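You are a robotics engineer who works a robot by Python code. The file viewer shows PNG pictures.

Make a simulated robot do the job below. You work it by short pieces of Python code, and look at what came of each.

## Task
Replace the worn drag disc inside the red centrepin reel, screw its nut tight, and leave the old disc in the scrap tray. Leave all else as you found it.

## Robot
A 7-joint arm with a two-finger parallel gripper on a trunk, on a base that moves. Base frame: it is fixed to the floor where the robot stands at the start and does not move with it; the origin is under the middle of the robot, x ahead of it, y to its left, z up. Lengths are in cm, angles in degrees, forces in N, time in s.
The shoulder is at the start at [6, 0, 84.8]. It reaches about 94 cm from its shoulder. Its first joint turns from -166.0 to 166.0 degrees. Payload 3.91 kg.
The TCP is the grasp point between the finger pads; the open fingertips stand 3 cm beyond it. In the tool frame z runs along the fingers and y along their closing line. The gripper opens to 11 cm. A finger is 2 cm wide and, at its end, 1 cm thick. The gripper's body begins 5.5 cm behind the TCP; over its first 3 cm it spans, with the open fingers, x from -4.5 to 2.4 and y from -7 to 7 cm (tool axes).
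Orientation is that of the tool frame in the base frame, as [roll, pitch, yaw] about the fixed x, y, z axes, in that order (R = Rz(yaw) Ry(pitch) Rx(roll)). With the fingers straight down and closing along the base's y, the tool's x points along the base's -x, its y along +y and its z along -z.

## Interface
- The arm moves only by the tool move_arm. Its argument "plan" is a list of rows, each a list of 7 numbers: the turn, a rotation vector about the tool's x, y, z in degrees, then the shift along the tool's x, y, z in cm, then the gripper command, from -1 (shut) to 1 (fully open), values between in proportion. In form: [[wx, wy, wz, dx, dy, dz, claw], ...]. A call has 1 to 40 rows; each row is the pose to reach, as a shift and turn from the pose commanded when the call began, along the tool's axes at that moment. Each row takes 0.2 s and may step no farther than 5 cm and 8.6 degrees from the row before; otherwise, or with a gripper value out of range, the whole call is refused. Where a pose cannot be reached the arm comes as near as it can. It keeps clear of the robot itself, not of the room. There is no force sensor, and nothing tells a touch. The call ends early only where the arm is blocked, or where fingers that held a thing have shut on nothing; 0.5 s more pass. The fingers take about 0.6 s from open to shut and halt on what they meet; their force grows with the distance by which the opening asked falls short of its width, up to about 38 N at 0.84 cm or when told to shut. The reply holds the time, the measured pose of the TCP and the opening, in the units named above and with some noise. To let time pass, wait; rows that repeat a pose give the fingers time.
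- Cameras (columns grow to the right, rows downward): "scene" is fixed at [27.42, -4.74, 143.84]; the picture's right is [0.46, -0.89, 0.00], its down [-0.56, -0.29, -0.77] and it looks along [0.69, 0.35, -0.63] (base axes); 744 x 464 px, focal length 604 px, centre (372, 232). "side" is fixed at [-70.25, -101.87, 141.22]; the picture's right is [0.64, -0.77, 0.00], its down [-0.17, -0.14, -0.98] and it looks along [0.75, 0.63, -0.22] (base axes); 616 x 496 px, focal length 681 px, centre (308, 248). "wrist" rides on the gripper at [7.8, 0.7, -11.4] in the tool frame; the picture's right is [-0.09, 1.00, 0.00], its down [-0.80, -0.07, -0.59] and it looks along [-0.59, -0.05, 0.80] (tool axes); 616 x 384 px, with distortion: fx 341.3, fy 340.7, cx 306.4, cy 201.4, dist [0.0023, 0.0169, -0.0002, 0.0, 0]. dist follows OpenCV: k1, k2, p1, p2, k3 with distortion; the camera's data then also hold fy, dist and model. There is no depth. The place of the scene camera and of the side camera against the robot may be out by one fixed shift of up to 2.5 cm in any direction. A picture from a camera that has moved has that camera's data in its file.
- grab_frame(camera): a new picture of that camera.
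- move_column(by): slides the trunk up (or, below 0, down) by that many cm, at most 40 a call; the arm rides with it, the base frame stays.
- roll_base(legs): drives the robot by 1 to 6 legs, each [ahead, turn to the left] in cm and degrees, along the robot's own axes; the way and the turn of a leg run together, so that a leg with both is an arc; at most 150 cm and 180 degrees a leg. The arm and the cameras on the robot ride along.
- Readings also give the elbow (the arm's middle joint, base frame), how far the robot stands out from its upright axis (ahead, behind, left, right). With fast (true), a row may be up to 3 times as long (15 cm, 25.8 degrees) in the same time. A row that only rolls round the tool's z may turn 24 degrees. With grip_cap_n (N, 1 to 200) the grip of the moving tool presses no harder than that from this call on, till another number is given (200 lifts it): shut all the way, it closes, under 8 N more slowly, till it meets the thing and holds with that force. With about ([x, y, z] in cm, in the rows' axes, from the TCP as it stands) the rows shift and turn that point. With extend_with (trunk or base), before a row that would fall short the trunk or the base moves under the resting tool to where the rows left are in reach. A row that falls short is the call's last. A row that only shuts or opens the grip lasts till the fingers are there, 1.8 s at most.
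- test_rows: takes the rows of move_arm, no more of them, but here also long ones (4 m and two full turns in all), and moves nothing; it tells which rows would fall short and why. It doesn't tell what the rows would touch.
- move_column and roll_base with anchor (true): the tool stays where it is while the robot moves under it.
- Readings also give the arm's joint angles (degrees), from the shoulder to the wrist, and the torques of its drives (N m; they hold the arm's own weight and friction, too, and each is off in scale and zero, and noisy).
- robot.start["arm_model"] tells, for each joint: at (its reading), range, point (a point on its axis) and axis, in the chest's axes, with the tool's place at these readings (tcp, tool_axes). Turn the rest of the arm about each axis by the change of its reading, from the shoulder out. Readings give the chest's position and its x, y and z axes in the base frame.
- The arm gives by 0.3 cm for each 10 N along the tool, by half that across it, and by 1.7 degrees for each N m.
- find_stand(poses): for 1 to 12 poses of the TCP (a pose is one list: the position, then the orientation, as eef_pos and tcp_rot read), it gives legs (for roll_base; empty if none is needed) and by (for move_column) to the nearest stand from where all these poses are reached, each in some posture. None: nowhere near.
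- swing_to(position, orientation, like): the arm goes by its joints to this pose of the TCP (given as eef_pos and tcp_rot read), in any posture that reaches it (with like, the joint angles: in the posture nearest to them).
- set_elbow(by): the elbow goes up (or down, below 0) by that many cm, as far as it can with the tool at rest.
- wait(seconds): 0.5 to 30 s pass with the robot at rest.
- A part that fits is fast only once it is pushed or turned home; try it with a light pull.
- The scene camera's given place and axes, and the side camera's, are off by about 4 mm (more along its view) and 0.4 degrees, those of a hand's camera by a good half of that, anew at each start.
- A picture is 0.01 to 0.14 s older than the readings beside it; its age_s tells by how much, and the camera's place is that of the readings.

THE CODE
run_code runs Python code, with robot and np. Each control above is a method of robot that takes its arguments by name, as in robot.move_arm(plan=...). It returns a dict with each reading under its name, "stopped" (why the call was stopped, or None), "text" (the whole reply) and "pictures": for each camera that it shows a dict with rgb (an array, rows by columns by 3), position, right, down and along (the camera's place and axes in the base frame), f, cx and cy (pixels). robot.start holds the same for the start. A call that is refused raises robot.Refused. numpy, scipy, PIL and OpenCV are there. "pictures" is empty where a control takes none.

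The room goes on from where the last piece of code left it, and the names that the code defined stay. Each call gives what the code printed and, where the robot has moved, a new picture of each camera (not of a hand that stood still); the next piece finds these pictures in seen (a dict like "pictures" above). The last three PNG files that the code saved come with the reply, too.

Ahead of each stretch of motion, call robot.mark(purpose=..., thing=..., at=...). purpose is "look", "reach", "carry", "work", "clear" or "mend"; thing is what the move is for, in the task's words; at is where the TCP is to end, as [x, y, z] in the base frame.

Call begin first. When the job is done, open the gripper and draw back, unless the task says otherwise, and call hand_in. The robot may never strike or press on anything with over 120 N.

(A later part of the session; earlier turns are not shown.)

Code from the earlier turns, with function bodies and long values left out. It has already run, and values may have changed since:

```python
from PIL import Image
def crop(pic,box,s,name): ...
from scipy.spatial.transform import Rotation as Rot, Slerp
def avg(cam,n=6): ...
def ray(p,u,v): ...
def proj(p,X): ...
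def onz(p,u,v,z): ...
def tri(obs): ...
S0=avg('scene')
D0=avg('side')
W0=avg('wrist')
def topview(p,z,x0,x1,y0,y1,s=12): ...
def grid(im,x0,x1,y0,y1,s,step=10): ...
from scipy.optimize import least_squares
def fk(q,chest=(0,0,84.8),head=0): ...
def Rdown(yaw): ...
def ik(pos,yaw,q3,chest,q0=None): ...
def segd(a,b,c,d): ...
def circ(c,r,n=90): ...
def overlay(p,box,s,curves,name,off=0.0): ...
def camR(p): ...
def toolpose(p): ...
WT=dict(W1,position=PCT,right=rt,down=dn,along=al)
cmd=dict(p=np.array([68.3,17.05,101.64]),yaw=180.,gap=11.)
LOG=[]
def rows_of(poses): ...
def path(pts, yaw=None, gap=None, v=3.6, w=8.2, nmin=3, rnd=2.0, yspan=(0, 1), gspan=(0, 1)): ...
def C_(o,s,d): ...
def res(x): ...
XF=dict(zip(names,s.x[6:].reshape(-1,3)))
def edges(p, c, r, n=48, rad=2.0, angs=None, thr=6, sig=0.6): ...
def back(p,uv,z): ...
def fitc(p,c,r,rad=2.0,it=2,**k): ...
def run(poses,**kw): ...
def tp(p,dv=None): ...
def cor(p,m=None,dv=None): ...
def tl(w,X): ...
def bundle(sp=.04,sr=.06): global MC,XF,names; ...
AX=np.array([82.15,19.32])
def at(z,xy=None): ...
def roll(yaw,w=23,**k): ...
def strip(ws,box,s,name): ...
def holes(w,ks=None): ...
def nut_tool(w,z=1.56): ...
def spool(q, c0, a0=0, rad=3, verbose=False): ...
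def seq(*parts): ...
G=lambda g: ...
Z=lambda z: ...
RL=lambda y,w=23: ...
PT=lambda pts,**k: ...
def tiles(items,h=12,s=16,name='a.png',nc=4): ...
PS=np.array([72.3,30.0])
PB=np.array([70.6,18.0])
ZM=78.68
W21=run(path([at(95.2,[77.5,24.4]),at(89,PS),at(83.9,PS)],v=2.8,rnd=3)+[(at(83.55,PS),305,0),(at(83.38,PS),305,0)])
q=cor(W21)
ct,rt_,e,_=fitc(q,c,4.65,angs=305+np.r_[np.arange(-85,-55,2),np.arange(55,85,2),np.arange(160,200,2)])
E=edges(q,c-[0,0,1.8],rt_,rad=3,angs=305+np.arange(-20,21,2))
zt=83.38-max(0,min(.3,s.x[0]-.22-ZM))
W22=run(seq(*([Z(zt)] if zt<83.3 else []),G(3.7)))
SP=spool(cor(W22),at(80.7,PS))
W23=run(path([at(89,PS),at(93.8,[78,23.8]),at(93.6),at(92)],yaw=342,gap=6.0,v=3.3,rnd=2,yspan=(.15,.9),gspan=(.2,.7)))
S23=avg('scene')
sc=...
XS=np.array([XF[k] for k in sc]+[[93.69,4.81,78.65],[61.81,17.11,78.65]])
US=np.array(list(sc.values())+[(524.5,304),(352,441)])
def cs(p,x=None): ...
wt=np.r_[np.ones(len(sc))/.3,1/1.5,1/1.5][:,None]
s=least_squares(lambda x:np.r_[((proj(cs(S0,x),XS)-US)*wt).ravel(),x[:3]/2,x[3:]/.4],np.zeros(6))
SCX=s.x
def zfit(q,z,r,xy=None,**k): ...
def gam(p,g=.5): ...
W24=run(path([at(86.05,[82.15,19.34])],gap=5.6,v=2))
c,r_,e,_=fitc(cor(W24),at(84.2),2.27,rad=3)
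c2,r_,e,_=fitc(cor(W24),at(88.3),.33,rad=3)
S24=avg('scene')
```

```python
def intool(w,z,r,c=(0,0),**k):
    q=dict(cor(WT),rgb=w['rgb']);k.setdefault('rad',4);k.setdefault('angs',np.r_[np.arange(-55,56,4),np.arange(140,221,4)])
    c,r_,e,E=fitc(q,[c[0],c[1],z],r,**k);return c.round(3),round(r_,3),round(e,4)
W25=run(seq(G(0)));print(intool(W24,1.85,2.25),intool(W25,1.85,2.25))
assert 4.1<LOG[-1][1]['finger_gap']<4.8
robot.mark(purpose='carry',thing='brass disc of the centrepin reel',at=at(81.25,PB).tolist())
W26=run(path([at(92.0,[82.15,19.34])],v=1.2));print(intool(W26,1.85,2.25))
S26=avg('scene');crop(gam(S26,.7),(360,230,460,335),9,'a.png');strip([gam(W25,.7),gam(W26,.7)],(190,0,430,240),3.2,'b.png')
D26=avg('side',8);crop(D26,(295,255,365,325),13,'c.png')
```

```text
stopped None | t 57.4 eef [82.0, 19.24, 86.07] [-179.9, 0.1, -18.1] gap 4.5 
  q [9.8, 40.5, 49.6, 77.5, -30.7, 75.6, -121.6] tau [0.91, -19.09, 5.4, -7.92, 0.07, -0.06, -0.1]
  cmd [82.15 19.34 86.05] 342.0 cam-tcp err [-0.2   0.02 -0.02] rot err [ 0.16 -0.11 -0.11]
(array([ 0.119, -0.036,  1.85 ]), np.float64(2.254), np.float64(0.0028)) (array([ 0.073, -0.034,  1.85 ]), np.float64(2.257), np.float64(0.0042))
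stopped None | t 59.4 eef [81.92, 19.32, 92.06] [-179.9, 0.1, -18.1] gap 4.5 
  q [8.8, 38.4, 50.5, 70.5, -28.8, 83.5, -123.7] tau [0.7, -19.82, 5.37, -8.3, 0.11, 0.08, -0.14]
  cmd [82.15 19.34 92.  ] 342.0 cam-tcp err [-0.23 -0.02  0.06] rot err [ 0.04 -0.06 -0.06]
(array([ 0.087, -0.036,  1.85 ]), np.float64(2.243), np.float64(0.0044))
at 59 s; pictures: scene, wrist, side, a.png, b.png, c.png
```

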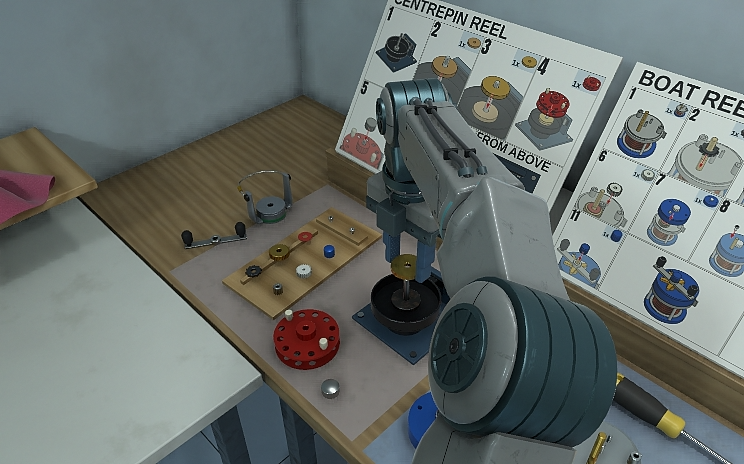

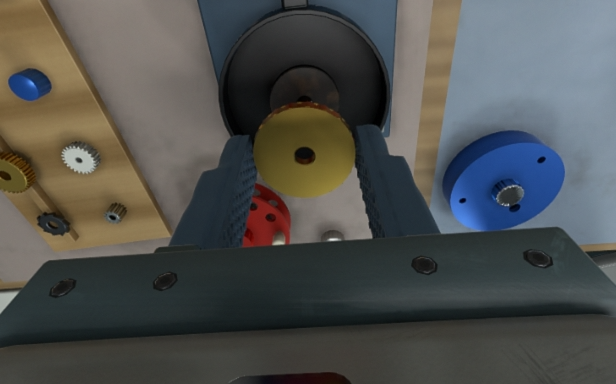

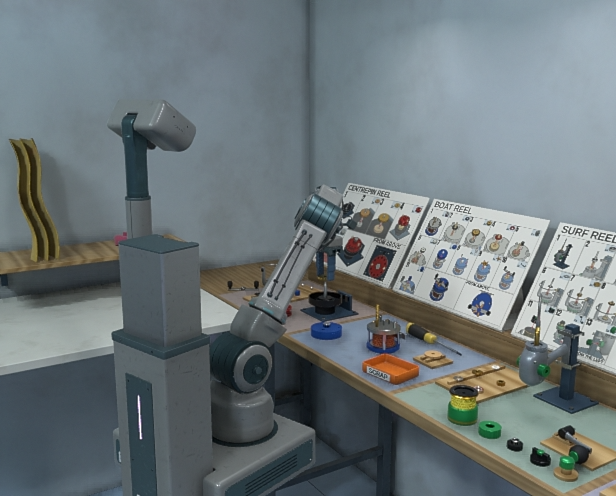

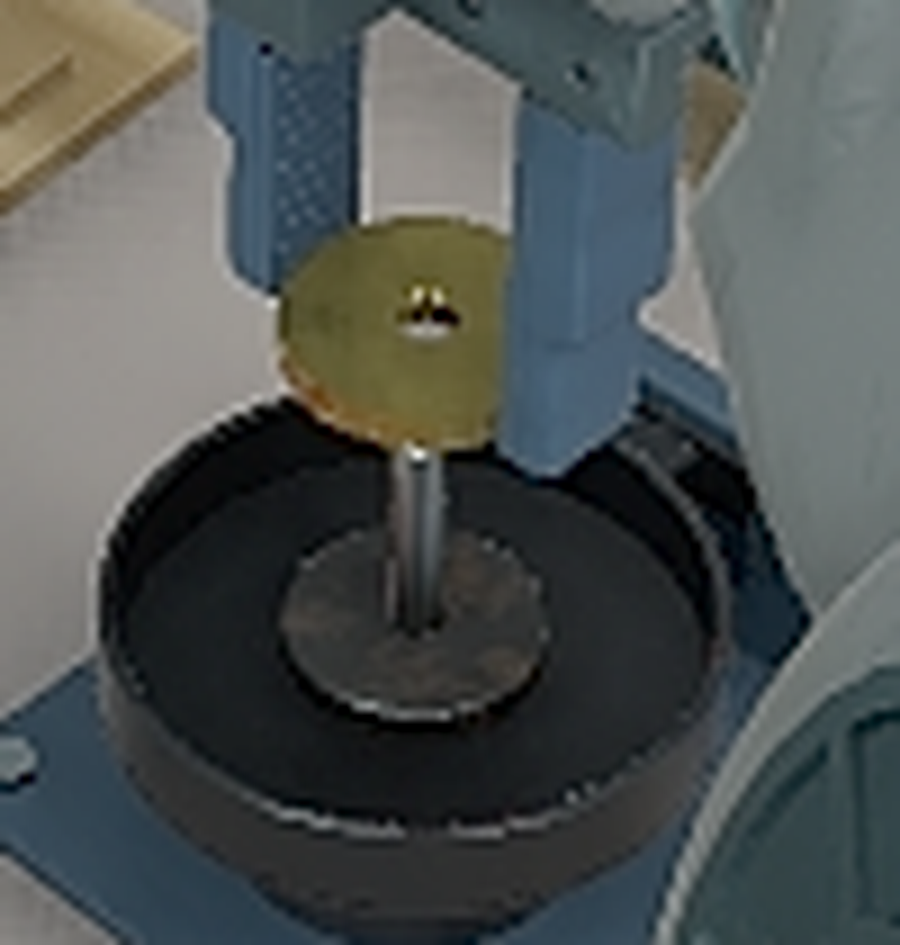

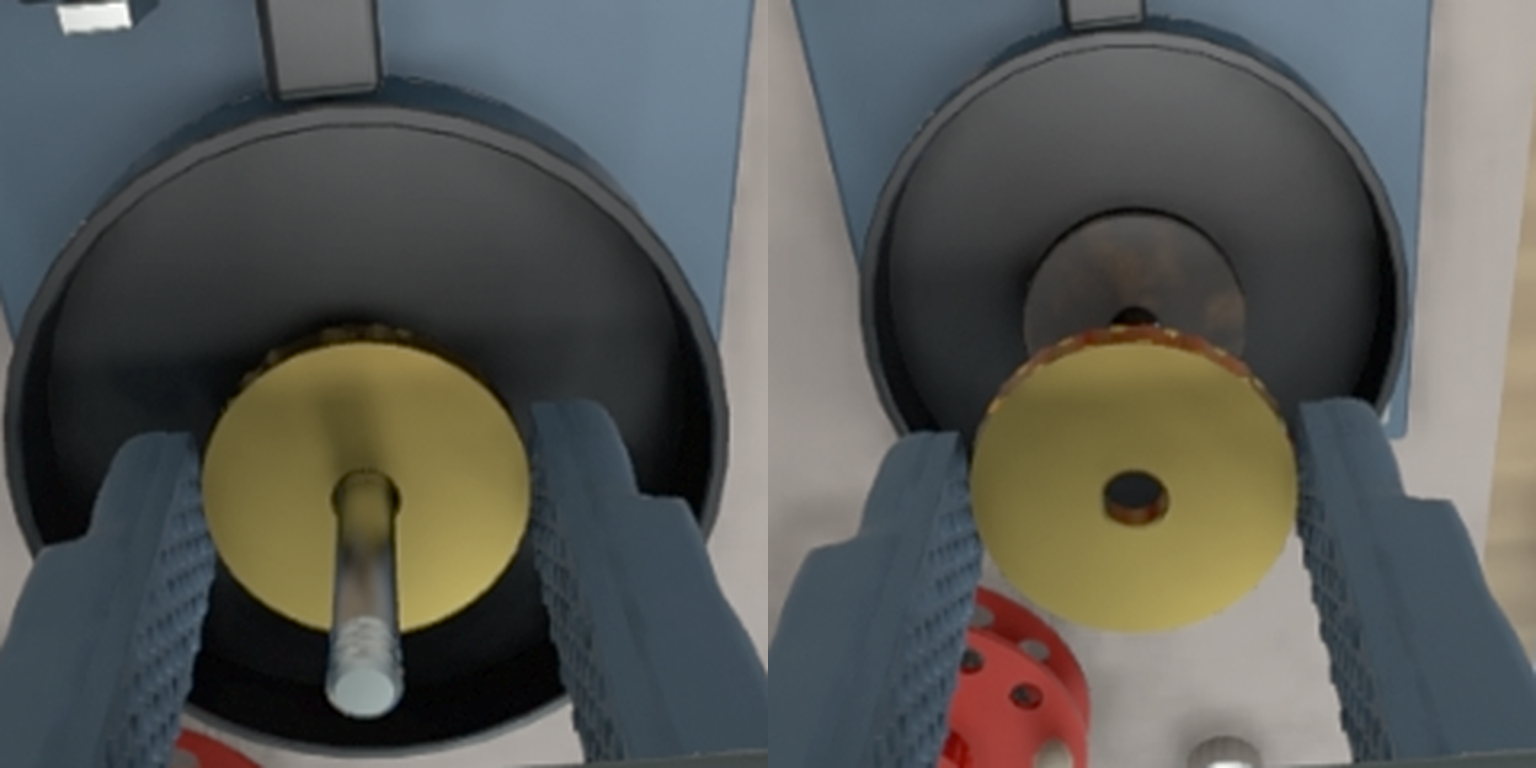

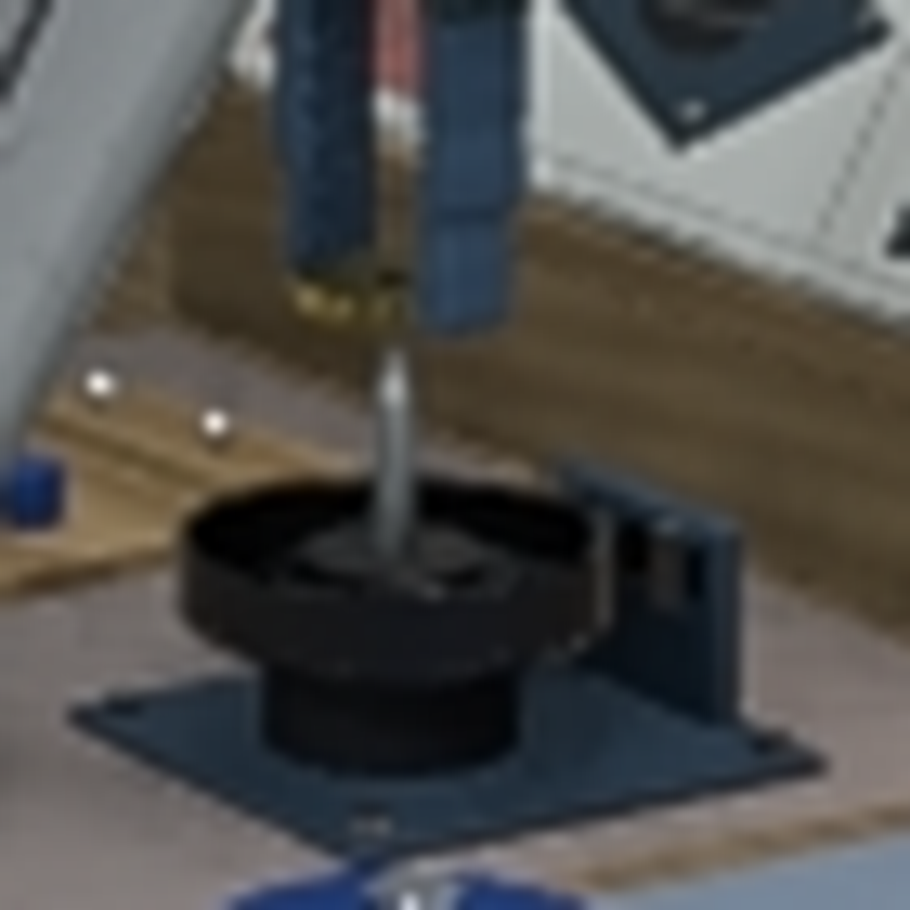

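```python
print('old disc scene',zfit(cs(gam(S26)),83.55,2.1,thr=3))
W27=run(path([at(91.8,[76.5,18.7]),at(86,PB),at(81.7,PB)],v=2.8,rnd=2.5)+[(at(81.33,PB),342,0),(at(81.17,PB),342,0)]);print(intool(W27,1.85,2.25))
W28=run(seq(G(5.6)));print(intool(W28,1.85,2.25))
robot.mark(purpose='reach',thing='worn drag disc',at=at(85.45).tolist())
W29=run(path([at(87,PB),at(92.6,[77.5,18.8]),at(92.4,[82.17,19.33]),at(88,[82.17,19.33])],gap=5.3,v=3.3,rnd=2,gspan=(.3,.7)))
c,r_,e,_=fitc(cor(gam(W29)),at(83.58),2.1,rad=3,thr=3);print(c,r_,e,tl(W29,c))
S29=avg('scene');crop(gam(S29,.7),(300,230,470,410),6,'a.png');strip([gam(W28,.7),gam(W29,.7)],(190,0,430,240),3.2,'b.png')
```

```text
old disc scene (np.float64(83.47), np.float64(2.13), np.float64(0.037))
stopped None | t 61.8 eef [70.38, 18.12, 81.15] [-179.9, 0.1, -18.1] gap 4.5 
  q [17.9, 27.6, 52.3, 107.2, -25.6, 57.6, -116.6] tau [0.63, -14.07, 4.37, -7.76, 0.01, -0.04, -0.07]
  cmd [70.6  18.   81.17] 342.0 cam-tcp err [-0.2   0.24 -0.08] rot err [ 0.19 -0.07 -0.06]
(array([ 0.079, -0.032,  1.85 ]), np.float64(2.246), np.float64(0.0051))
stopped None | t 62.4 eef [70.5, 18.11, 81.33] [-179.9, 0.1, -18.1] gap 5.61 
  q [17.9, 27.5, 52.4, 107.1, -25.5, 57.8, -116.6] tau [1.03, -14.02, 4.48, -7.49, 0.08, 0.03, -0.1]
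  cmd [70.6  18.   81.17] 342.0 cam-tcp err [-0.24  0.02  0.04] rot err [ 0.05  0.09 -0.06]
(array([ 0.205, -0.012,  1.85 ]), np.float64(2.211), np.float64(0.0035))
stopped None | t 64.8 eef [82.18, 19.34, 87.91] [-179.8, 0.1, -18.1] gap 5.32 
  q [9.6, 39.8, 50.0, 75.2, -30.0, 78.2, -122.4] tau [1.27, -19.6, 5.46, -7.8, 0.08, -0.08, -0.13]
  cmd [82.17 19.33 88.  ] 342.0 cam-tcp err [-0.14  0.03  0.01] rot err [ 0.2  -0.06 -0.15]
[82.15532784 19.34465763 83.58      ] 2.0759489867608356 0.017597514143607995 [-0.018 -0.009  4.42 ]
at 65 s; pictures: scene, wrist, side, a.png, b.png
```

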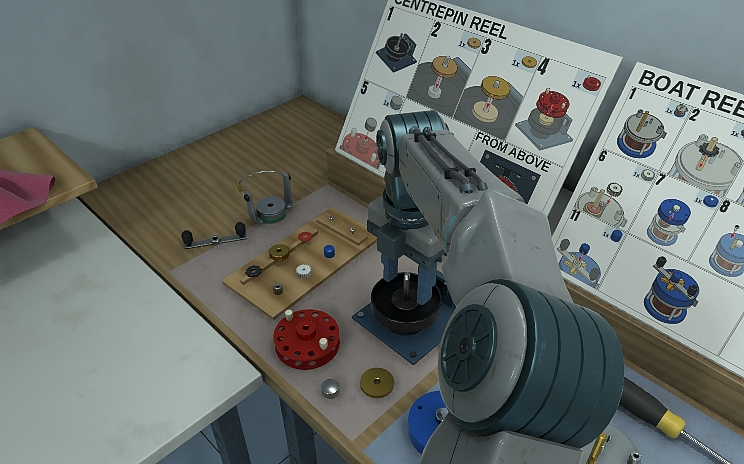

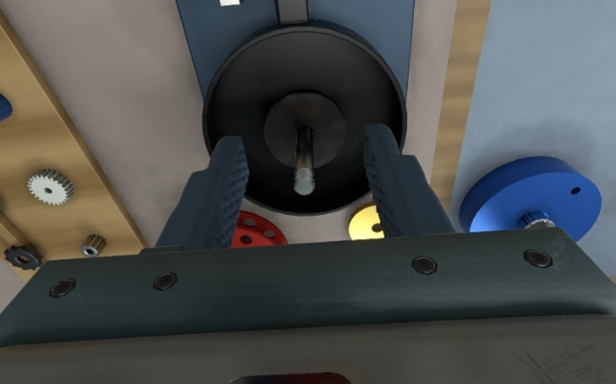

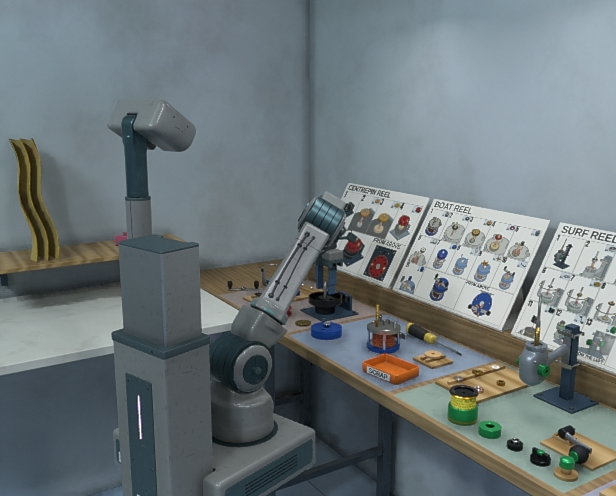

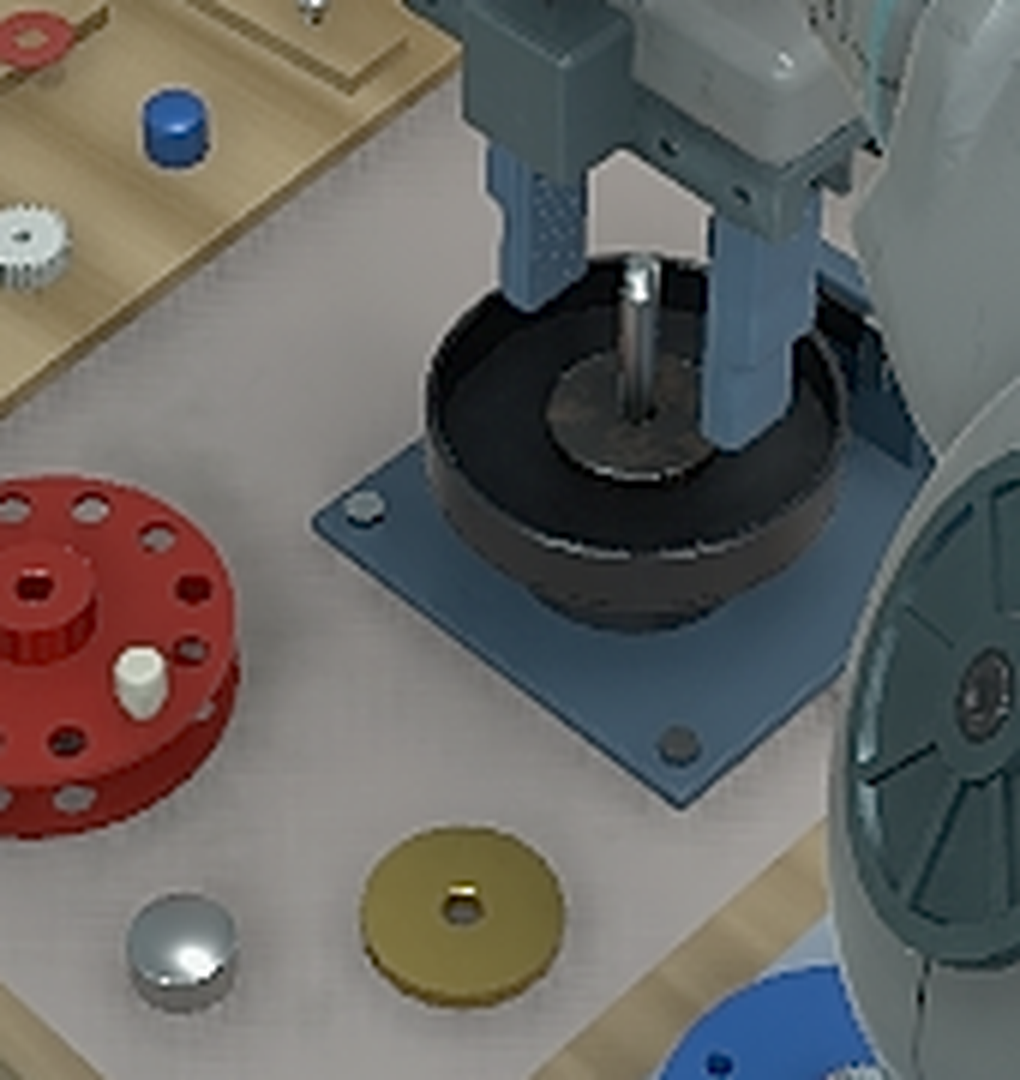

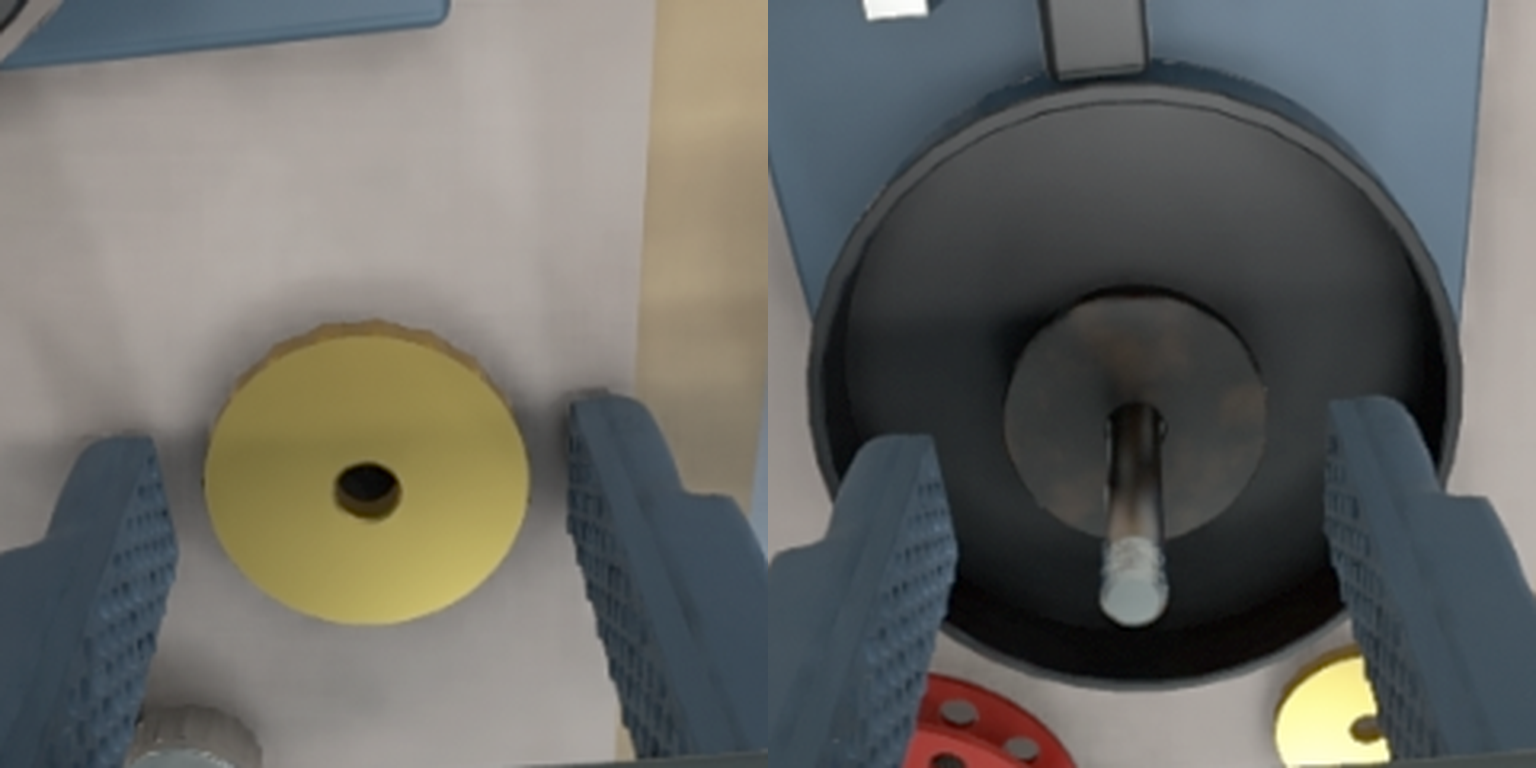

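```python
W30=run(seq(PT([at(85.38,[82.17,19.33])],v=1.4),G(0)));print(intool(gam(W30),1.83,2.1,thr=3))
assert 3.8<LOG[-1][1]['finger_gap']<4.5
robot.mark(purpose='carry',thing='worn drag disc',at=[57,-20.5,81.6])
W31=run(path([at(92.0,[82.17,19.33])],v=1.3));print(intool(gam(W31),1.83,2.1,thr=3))
S31=avg('scene');crop(gam(S31,.7),(360,230,460,335),9,'a.png');strip([gam(W30,.7),gam(W31,.7)],(190,0,430,240),3.2,'b.png')
# side camera into the working frame
W0c=cor(dict(W0,dv=np.array([.16,-.05,0,0,0,0])))
XD=np.array([[82.15,19.32,86.35],XF['b1'],XF['b2'],XF['B1'],[61.25,15.44,78.6],XF['kA'],XF['kB']])
UD=np.array([(290+u/12,265+v/12) for u,v in [(427,287),(397,774),(586,749),(401,643)]]+[(290,335.3)]+[(290+u/12,265+v/12) for u,v in [(506,258),(341,186)]])
def cd(p,x=None):
    x=SDX if x is None else x
    R=Rot.from_rotvec(np.radians(x[3:])).as_matrix()@camR(D0);return dict(p,position=D0['position']+x[:3],right=R[:,0],down=R[:,1],along=R[:,2])
s=least_squares(lambda x:np.r_[(proj(cd(D0,x),XD)-UD).ravel()/.4,(x[:3]-SCX[:3])/.7,x[3:]/.4],np.zeros(6));SDX=s.x;print(SDX.round(2),(proj(cd(D0),XD)-UD).round(1).tolist())
print('new disc',tri([(W0c,13,261.6),(cd(D0),433,353.4)]))
print('tray corners',tri([(W0c,39,210),(cd(D0),385,353.3)]),tri([(W0c,11,148),(cd(D0),362.2,362.5)]))
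T=np.array([onz(cd(D0),u,v,81) for u,v in [(362.2,362.5),(385,353.3),(419.7,366.3),(395.5,376.7)]]);print(T.round(1),T.mean(0))
print('boat shaft',tri([(cs(S0),603,435),(cd(D0),377.7,304.5)]))
```

```text
stopped None | t 66.4 eef [82.1, 19.3, 85.4] [-179.9, 0.1, -18.1] gap 4.07 
  q [9.7, 40.8, 49.2, 78.1, -30.8, 74.7, -121.5] tau [0.9, -18.96, 5.36, -7.98, 0.08, -0.05, -0.09]
  cmd [82.17 19.33 85.38] 342.0 cam-tcp err [-0.14  0.04  0.04] rot err [ 0.17  0.08 -0.08]
(array([ 0.02 , -0.032,  1.83 ]), np.float64(2.103), np.float64(0.0045))
stopped None | t 68.3 eef [82.01, 19.49, 92.07] [-179.8, 0.1, -18.1] gap 4.07 
  q [8.5, 38.4, 50.2, 70.2, -28.6, 83.6, -123.7] tau [0.77, -18.92, 5.0, -7.79, 0.1, 0.04, -0.12]
  cmd [82.17 19.33 92.  ] 342.0 cam-tcp err [-0.11  0.14 -0.05] rot err [ 0.14 -0.07 -0.05]
(array([ 0.026, -0.029,  1.83 ]), np.float64(2.087), np.float64(0.0036))
[-2.28  3.21  1.27  1.58  1.24 -1.43] [[1.6, -0.3], [4.9, 0.9], [-16.8, -2.3], [3.5, -0.5], [3.3, 1.0], [2.1, 0.1], [1.5, 1.1]]
new disc (array([ 68.78, -23.42,  80.36]), [0.82, 0.82])
tray corners (array([ 60.51, -14.82,  81.08]), [0.69, 0.69]) (array([ 52.78, -13.38,  80.92]), [0.64, 0.64])
[[ 51.4 -13.8  81. ]
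 [ 59.2 -15.2  81. ]
 [ 56.7 -26.   81. ]
 [ 48.6 -24.5  81. ]] [ 53.97971917 -19.89345905  81.        ]
boat shaft (array([66.91, -8.8 , 90.49]), [0.53, 0.53])
at 68 s; pictures: scene, wrist, side, a.png, b.png
```

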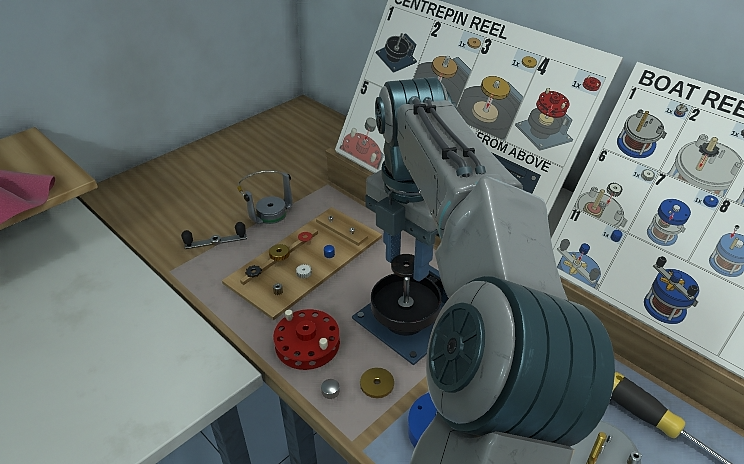

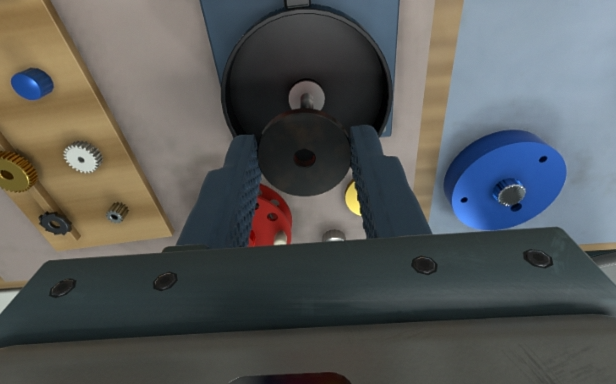

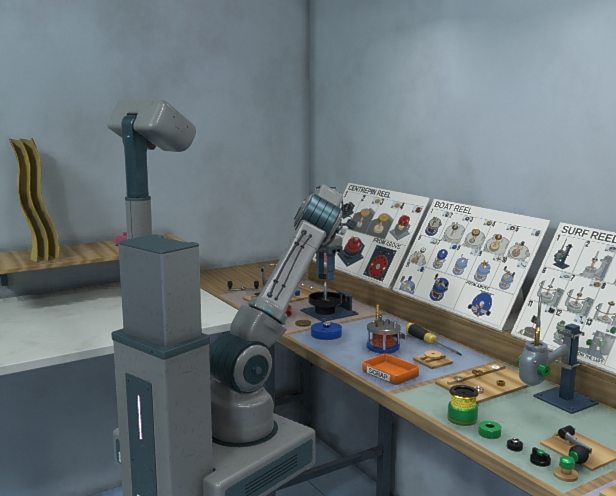

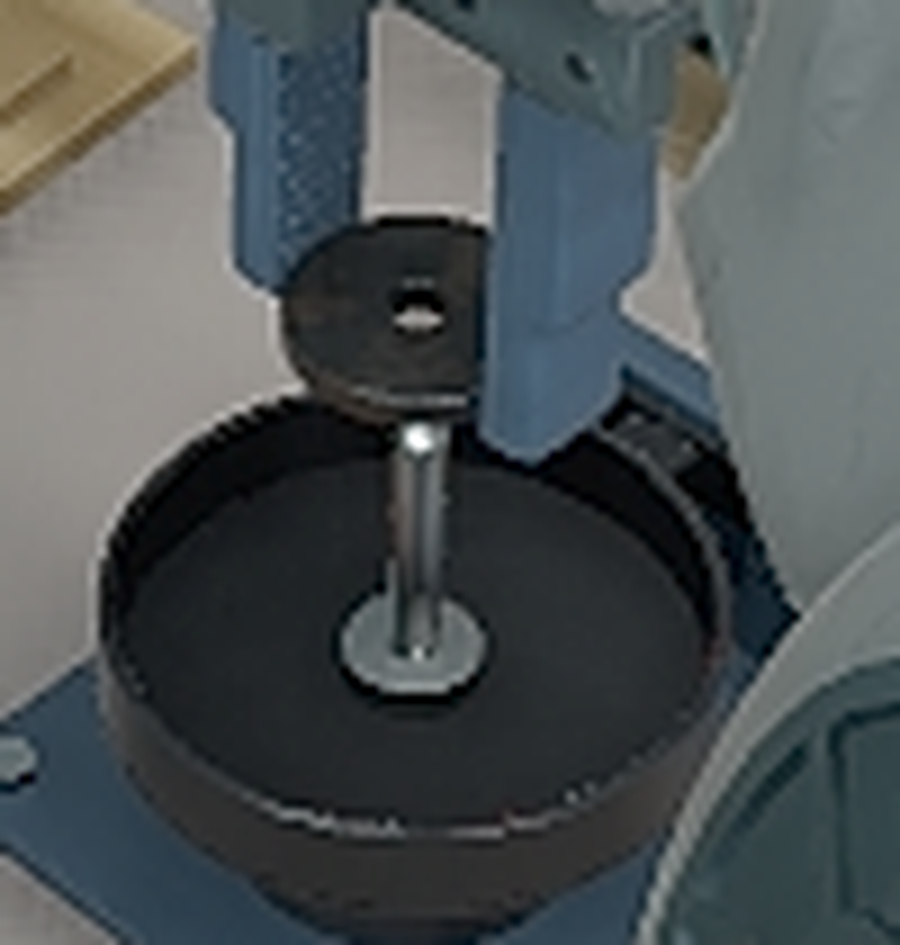

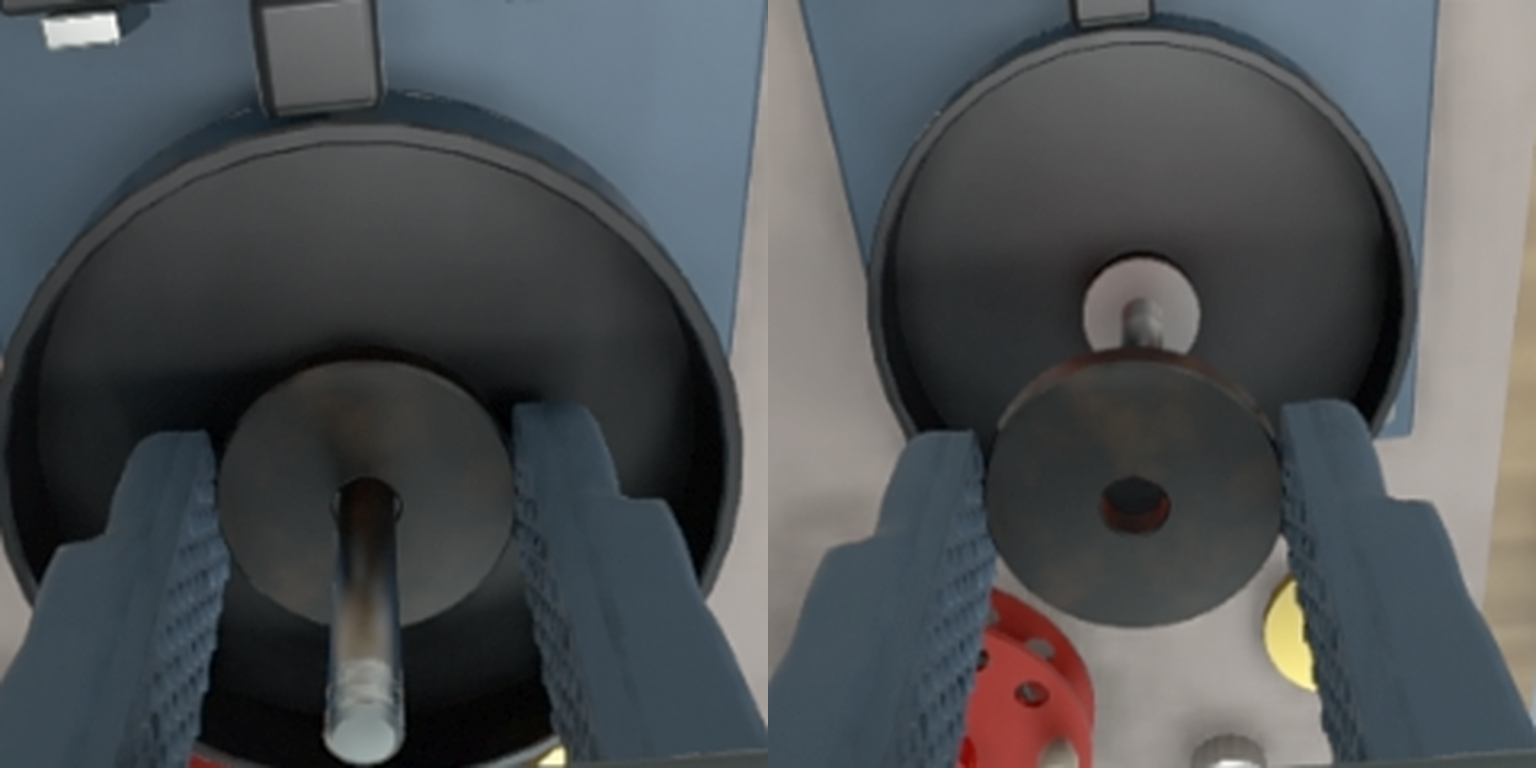

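```python
k=[0,1,3,4,5,6]
s=least_squares(lambda x:np.r_[(proj(cd(D0,x),XD[k])-UD[k]).ravel()/.4,(x[:3]-SCX[:3])/.7,x[3:]/.4],np.zeros(6));SDX=s.x;print(SDX.round(2),(proj(cd(D0),XD[k])-UD[k]).round(1).tolist())
ND,e=tri([(W0c,13,261.6),(cd(D0),433,353.4)]);print('new disc',ND,e)
print('tray corners',tri([(W0c,39,210),(cd(D0),385,353.3)]),tri([(W0c,11,148),(cd(D0),362.2,362.5)]))
T=np.array([onz(cd(D0),u,v,81) for u,v in [(362.2,362.5),(385,353.3),(419.7,366.3),(395.5,376.7)]]);print(T.round(1),T.mean(0))
print('boat shaft',tri([(cs(S0),603,435),(cd(D0),377.7,304.5)]))
PTY=T.mean(0)[:2]
pl=path([at(95,[75,12]),at(95,[59,-10]),at(91.5,PTY),at(88,PTY)],yaw=310,v=4,rnd=5)
print(len(pl),robot.test_rows(plan=rows_of(pl+[(at(81.5,PTY),310,0),(at(90,PTY),310,0),(at(90,ND),312,0),(at(82.5,ND),312,0)]))['text'])
print('collar',zfit(cs(S31),82.9,1.15),fitc(cor(W31),at(82.95),1.15,angs=342+np.arange(-110,111,6),rad=3)[:3])
```

```text
[-0.96  0.29  1.38  0.26  0.19 -0.19] [[-0.3, -0.4], [0.6, 0.6], [0.4, -0.7], [-0.9, -0.5], [0.1, 0.3], [0.1, 0.8]]
new disc [ 69.64 -24.28  80.47] [0.06, 0.06]
tray corners (array([ 61.32, -15.71,  80.92]), [0.05, 0.05]) (array([ 53.51, -14.38,  80.61]), [0.01, 0.01])
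[[ 52.8 -14.9  81. ]
 [ 61.  -15.9  81. ]
 [ 59.2 -26.6  81. ]
 [ 50.6 -25.5  81. ]] [ 55.91896805 -20.72663823  81.        ]
boat shaft (array([67.43, -9.18, 90.53]), [0.04, 0.04])
16 every row is in reach
collar (np.float64(82.931), np.float64(1.119), np.float64(0.015)) (array([82.18596209, 19.21627881, 82.95      ]), np.float64(1.103491958816463), np.float64(0.0009294893644520297))
at 68 s; pictures: scene, wrist, side
```

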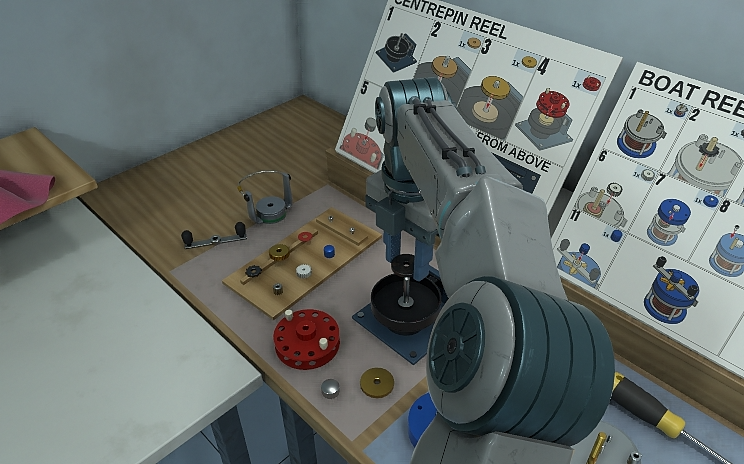

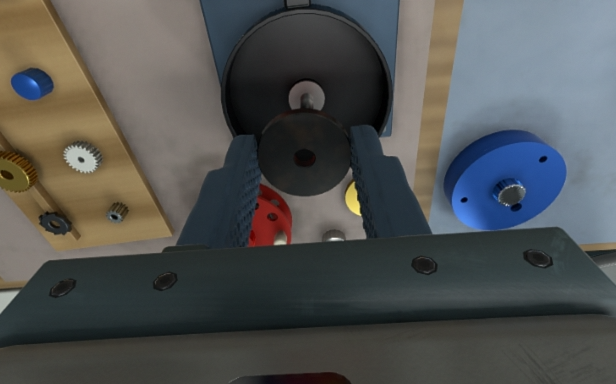

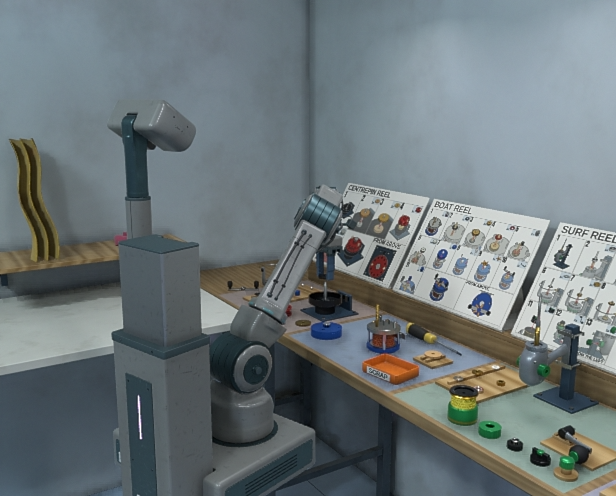

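```python
PTY=np.array([56.3,-20.4])
robot.mark(purpose='carry',thing='worn drag disc, to the scrap tray',at=at(81.4,PTY).tolist())
W32=run(path([at(95,[75,12]),at(95,[59,-10]),at(91.5,PTY),at(86.5,PTY)],yaw=312,v=3.8,rnd=5))
crop(W32,(100,0,520,260),3,'a.png')
Image.fromarray(grid(topview(cor(W32),80.8,48,68,-31,-9,45),48,68,-31,-9,45,2)).save('b.png')
```

```text
stopped None | t 72.0 eef [56.18, -20.44, 86.3] [179.9, 0.0, -47.7] gap 4.07 
  q [64.0, -0.1, 28.4, 123.1, -0.1, 56.9, -167.8] tau [0.83, -8.33, 0.76, -8.11, 0.16, -0.03, -0.13]
  cmd [ 56.3 -20.4  86.5] 312.0 cam-tcp err [-0.19 -0.12  0.02] rot err [-0.13  0.12  0.28]
at 72 s; pictures: scene, wrist, side, a.png, b.png
```

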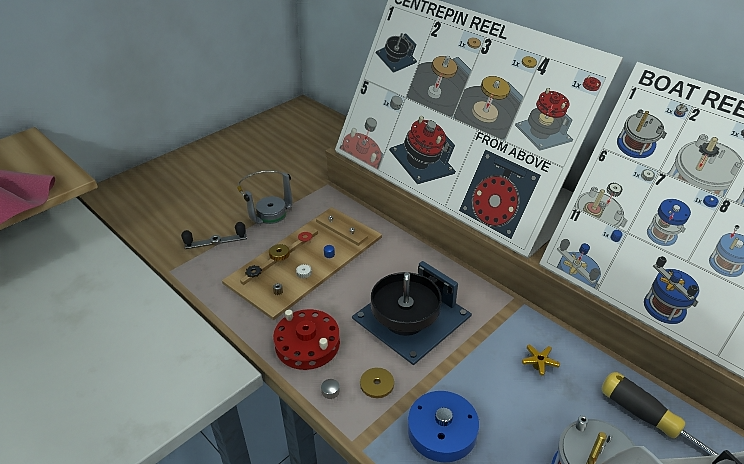

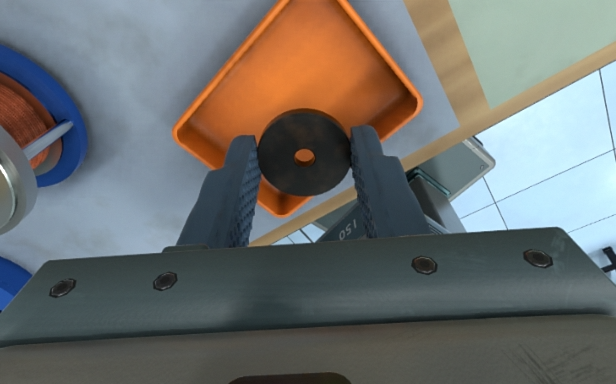

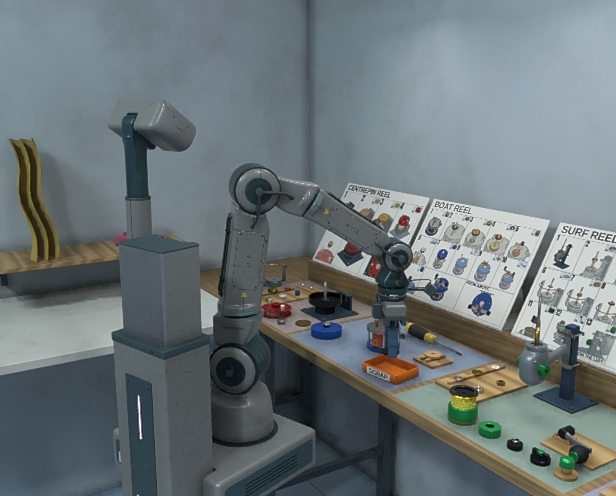

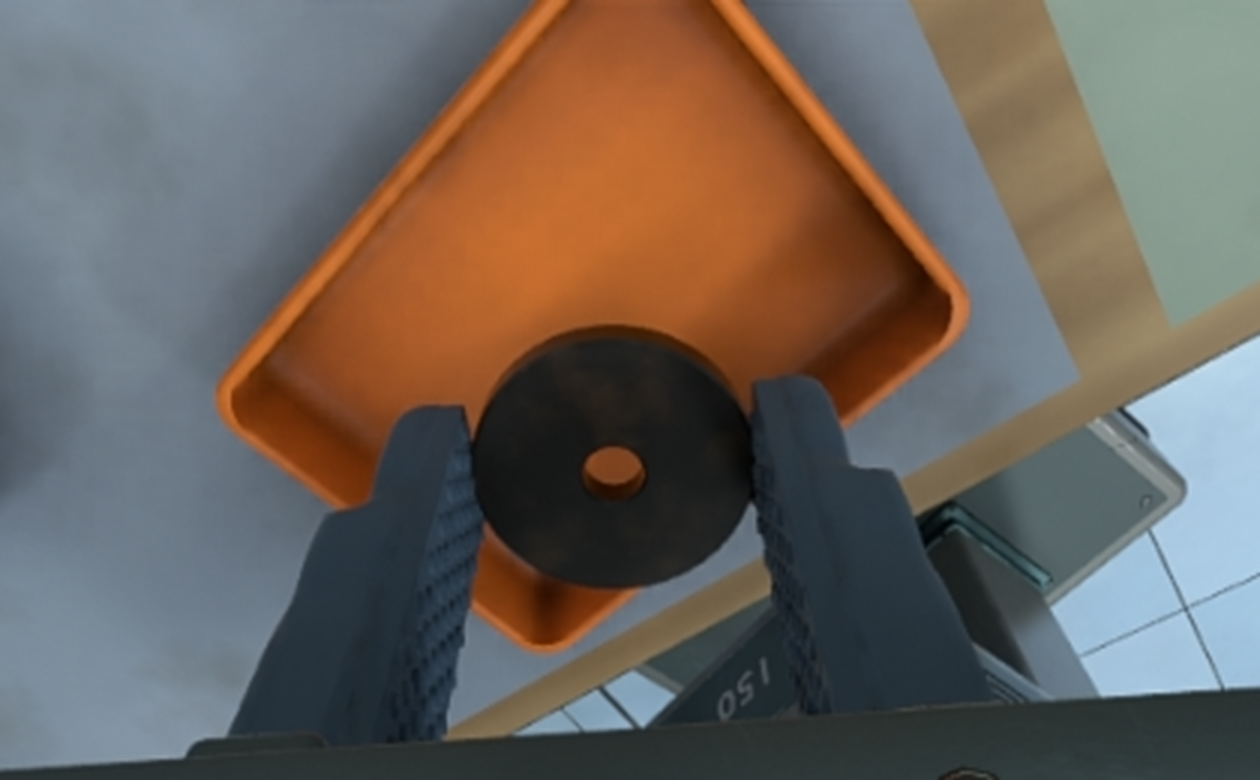

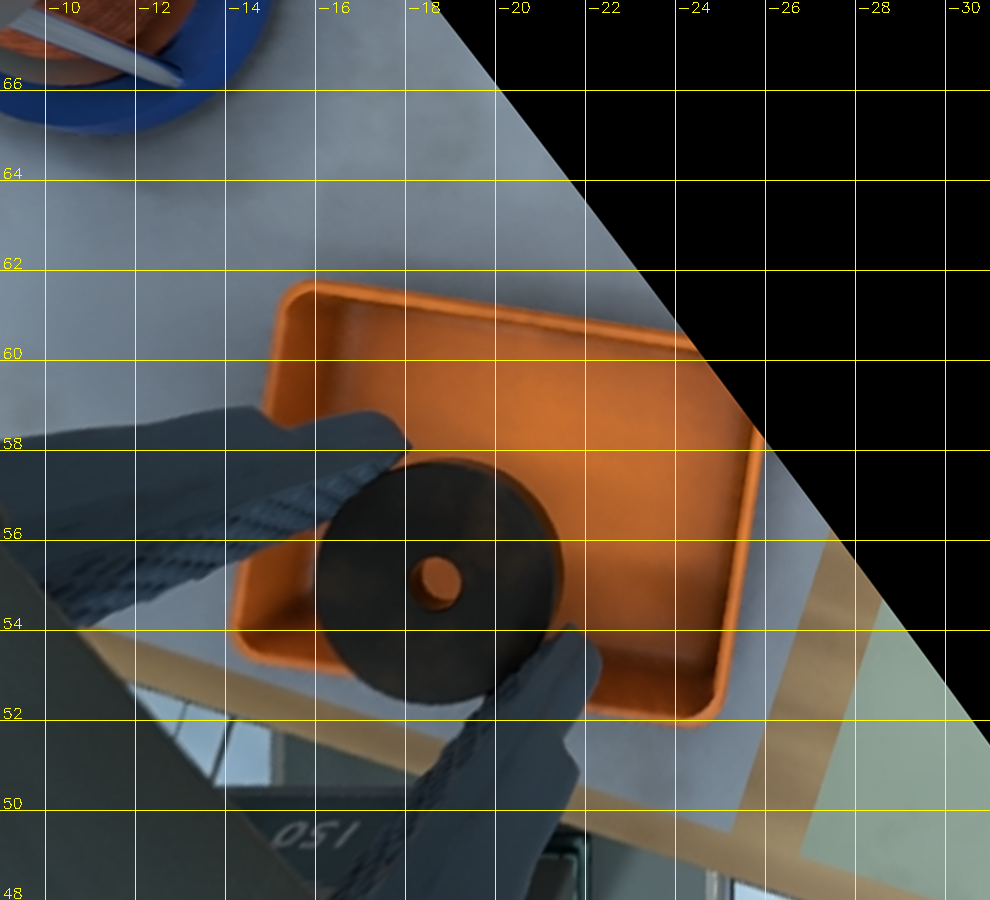

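```python
S32=avg('scene',8)
PTY=np.array([56.85,-20.1])
W33=run(seq(PT([at(84,PTY),at(81.4,PTY)],yaw=310,v=1.5),G(5.1)))
print(intool(W33,1.83,2.1))
robot.mark(purpose='reach',thing='new drag disc',at=at(82.3,ND).tolist())
W34=run(path([at(87.5,PTY),at(88.5,[66.5,-23.6]),at(86.5,ND)],gap=5.6,v=3,rnd=2.5,gspan=(.3,.8)))
crop(W34,(150,0,470,220),4,'a.png');crop(W33,(150,0,470,240),3,'b.png')
D34=avg('side',8);crop(D34,(355,320,465,390),10,'c.png')
```

```text
stopped None | t 73.7 eef [56.63, -20.06, 81.43] [179.9, -0.1, -49.8] gap 5.06 
  q [61.9, 5.1, 28.6, 127.2, -3.4, 48.4, -161.3] tau [1.17, -8.8, 1.32, -6.81, 0.22, -0.04, -0.15]
  cmd [ 56.85 -20.1   81.4 ] 310.0 cam-tcp err [-0.15  0.03  0.01] rot err [0.01 0.08 0.14]
(array([ 0.101, -0.006,  1.83 ]), np.float64(2.068), np.float64(0.0058))
stopped None | t 76.0 eef [69.24, -24.13, 86.51] [179.8, 0.0, -49.9] gap 5.68 
  q [57.2, 21.2, 34.5, 99.2, -13.3, 63.9, -148.6] tau [1.25, -14.85, 3.08, -7.87, 0.14, -0.08, -0.15]
  cmd [ 69.64 -24.28  86.5 ] 310.0 cam-tcp err [-0.39  0.15  0.01] rot err [-0.    0.33  0.18]
at 76 s; pictures: scene, wrist, side, a.png, b.png, c.png
```

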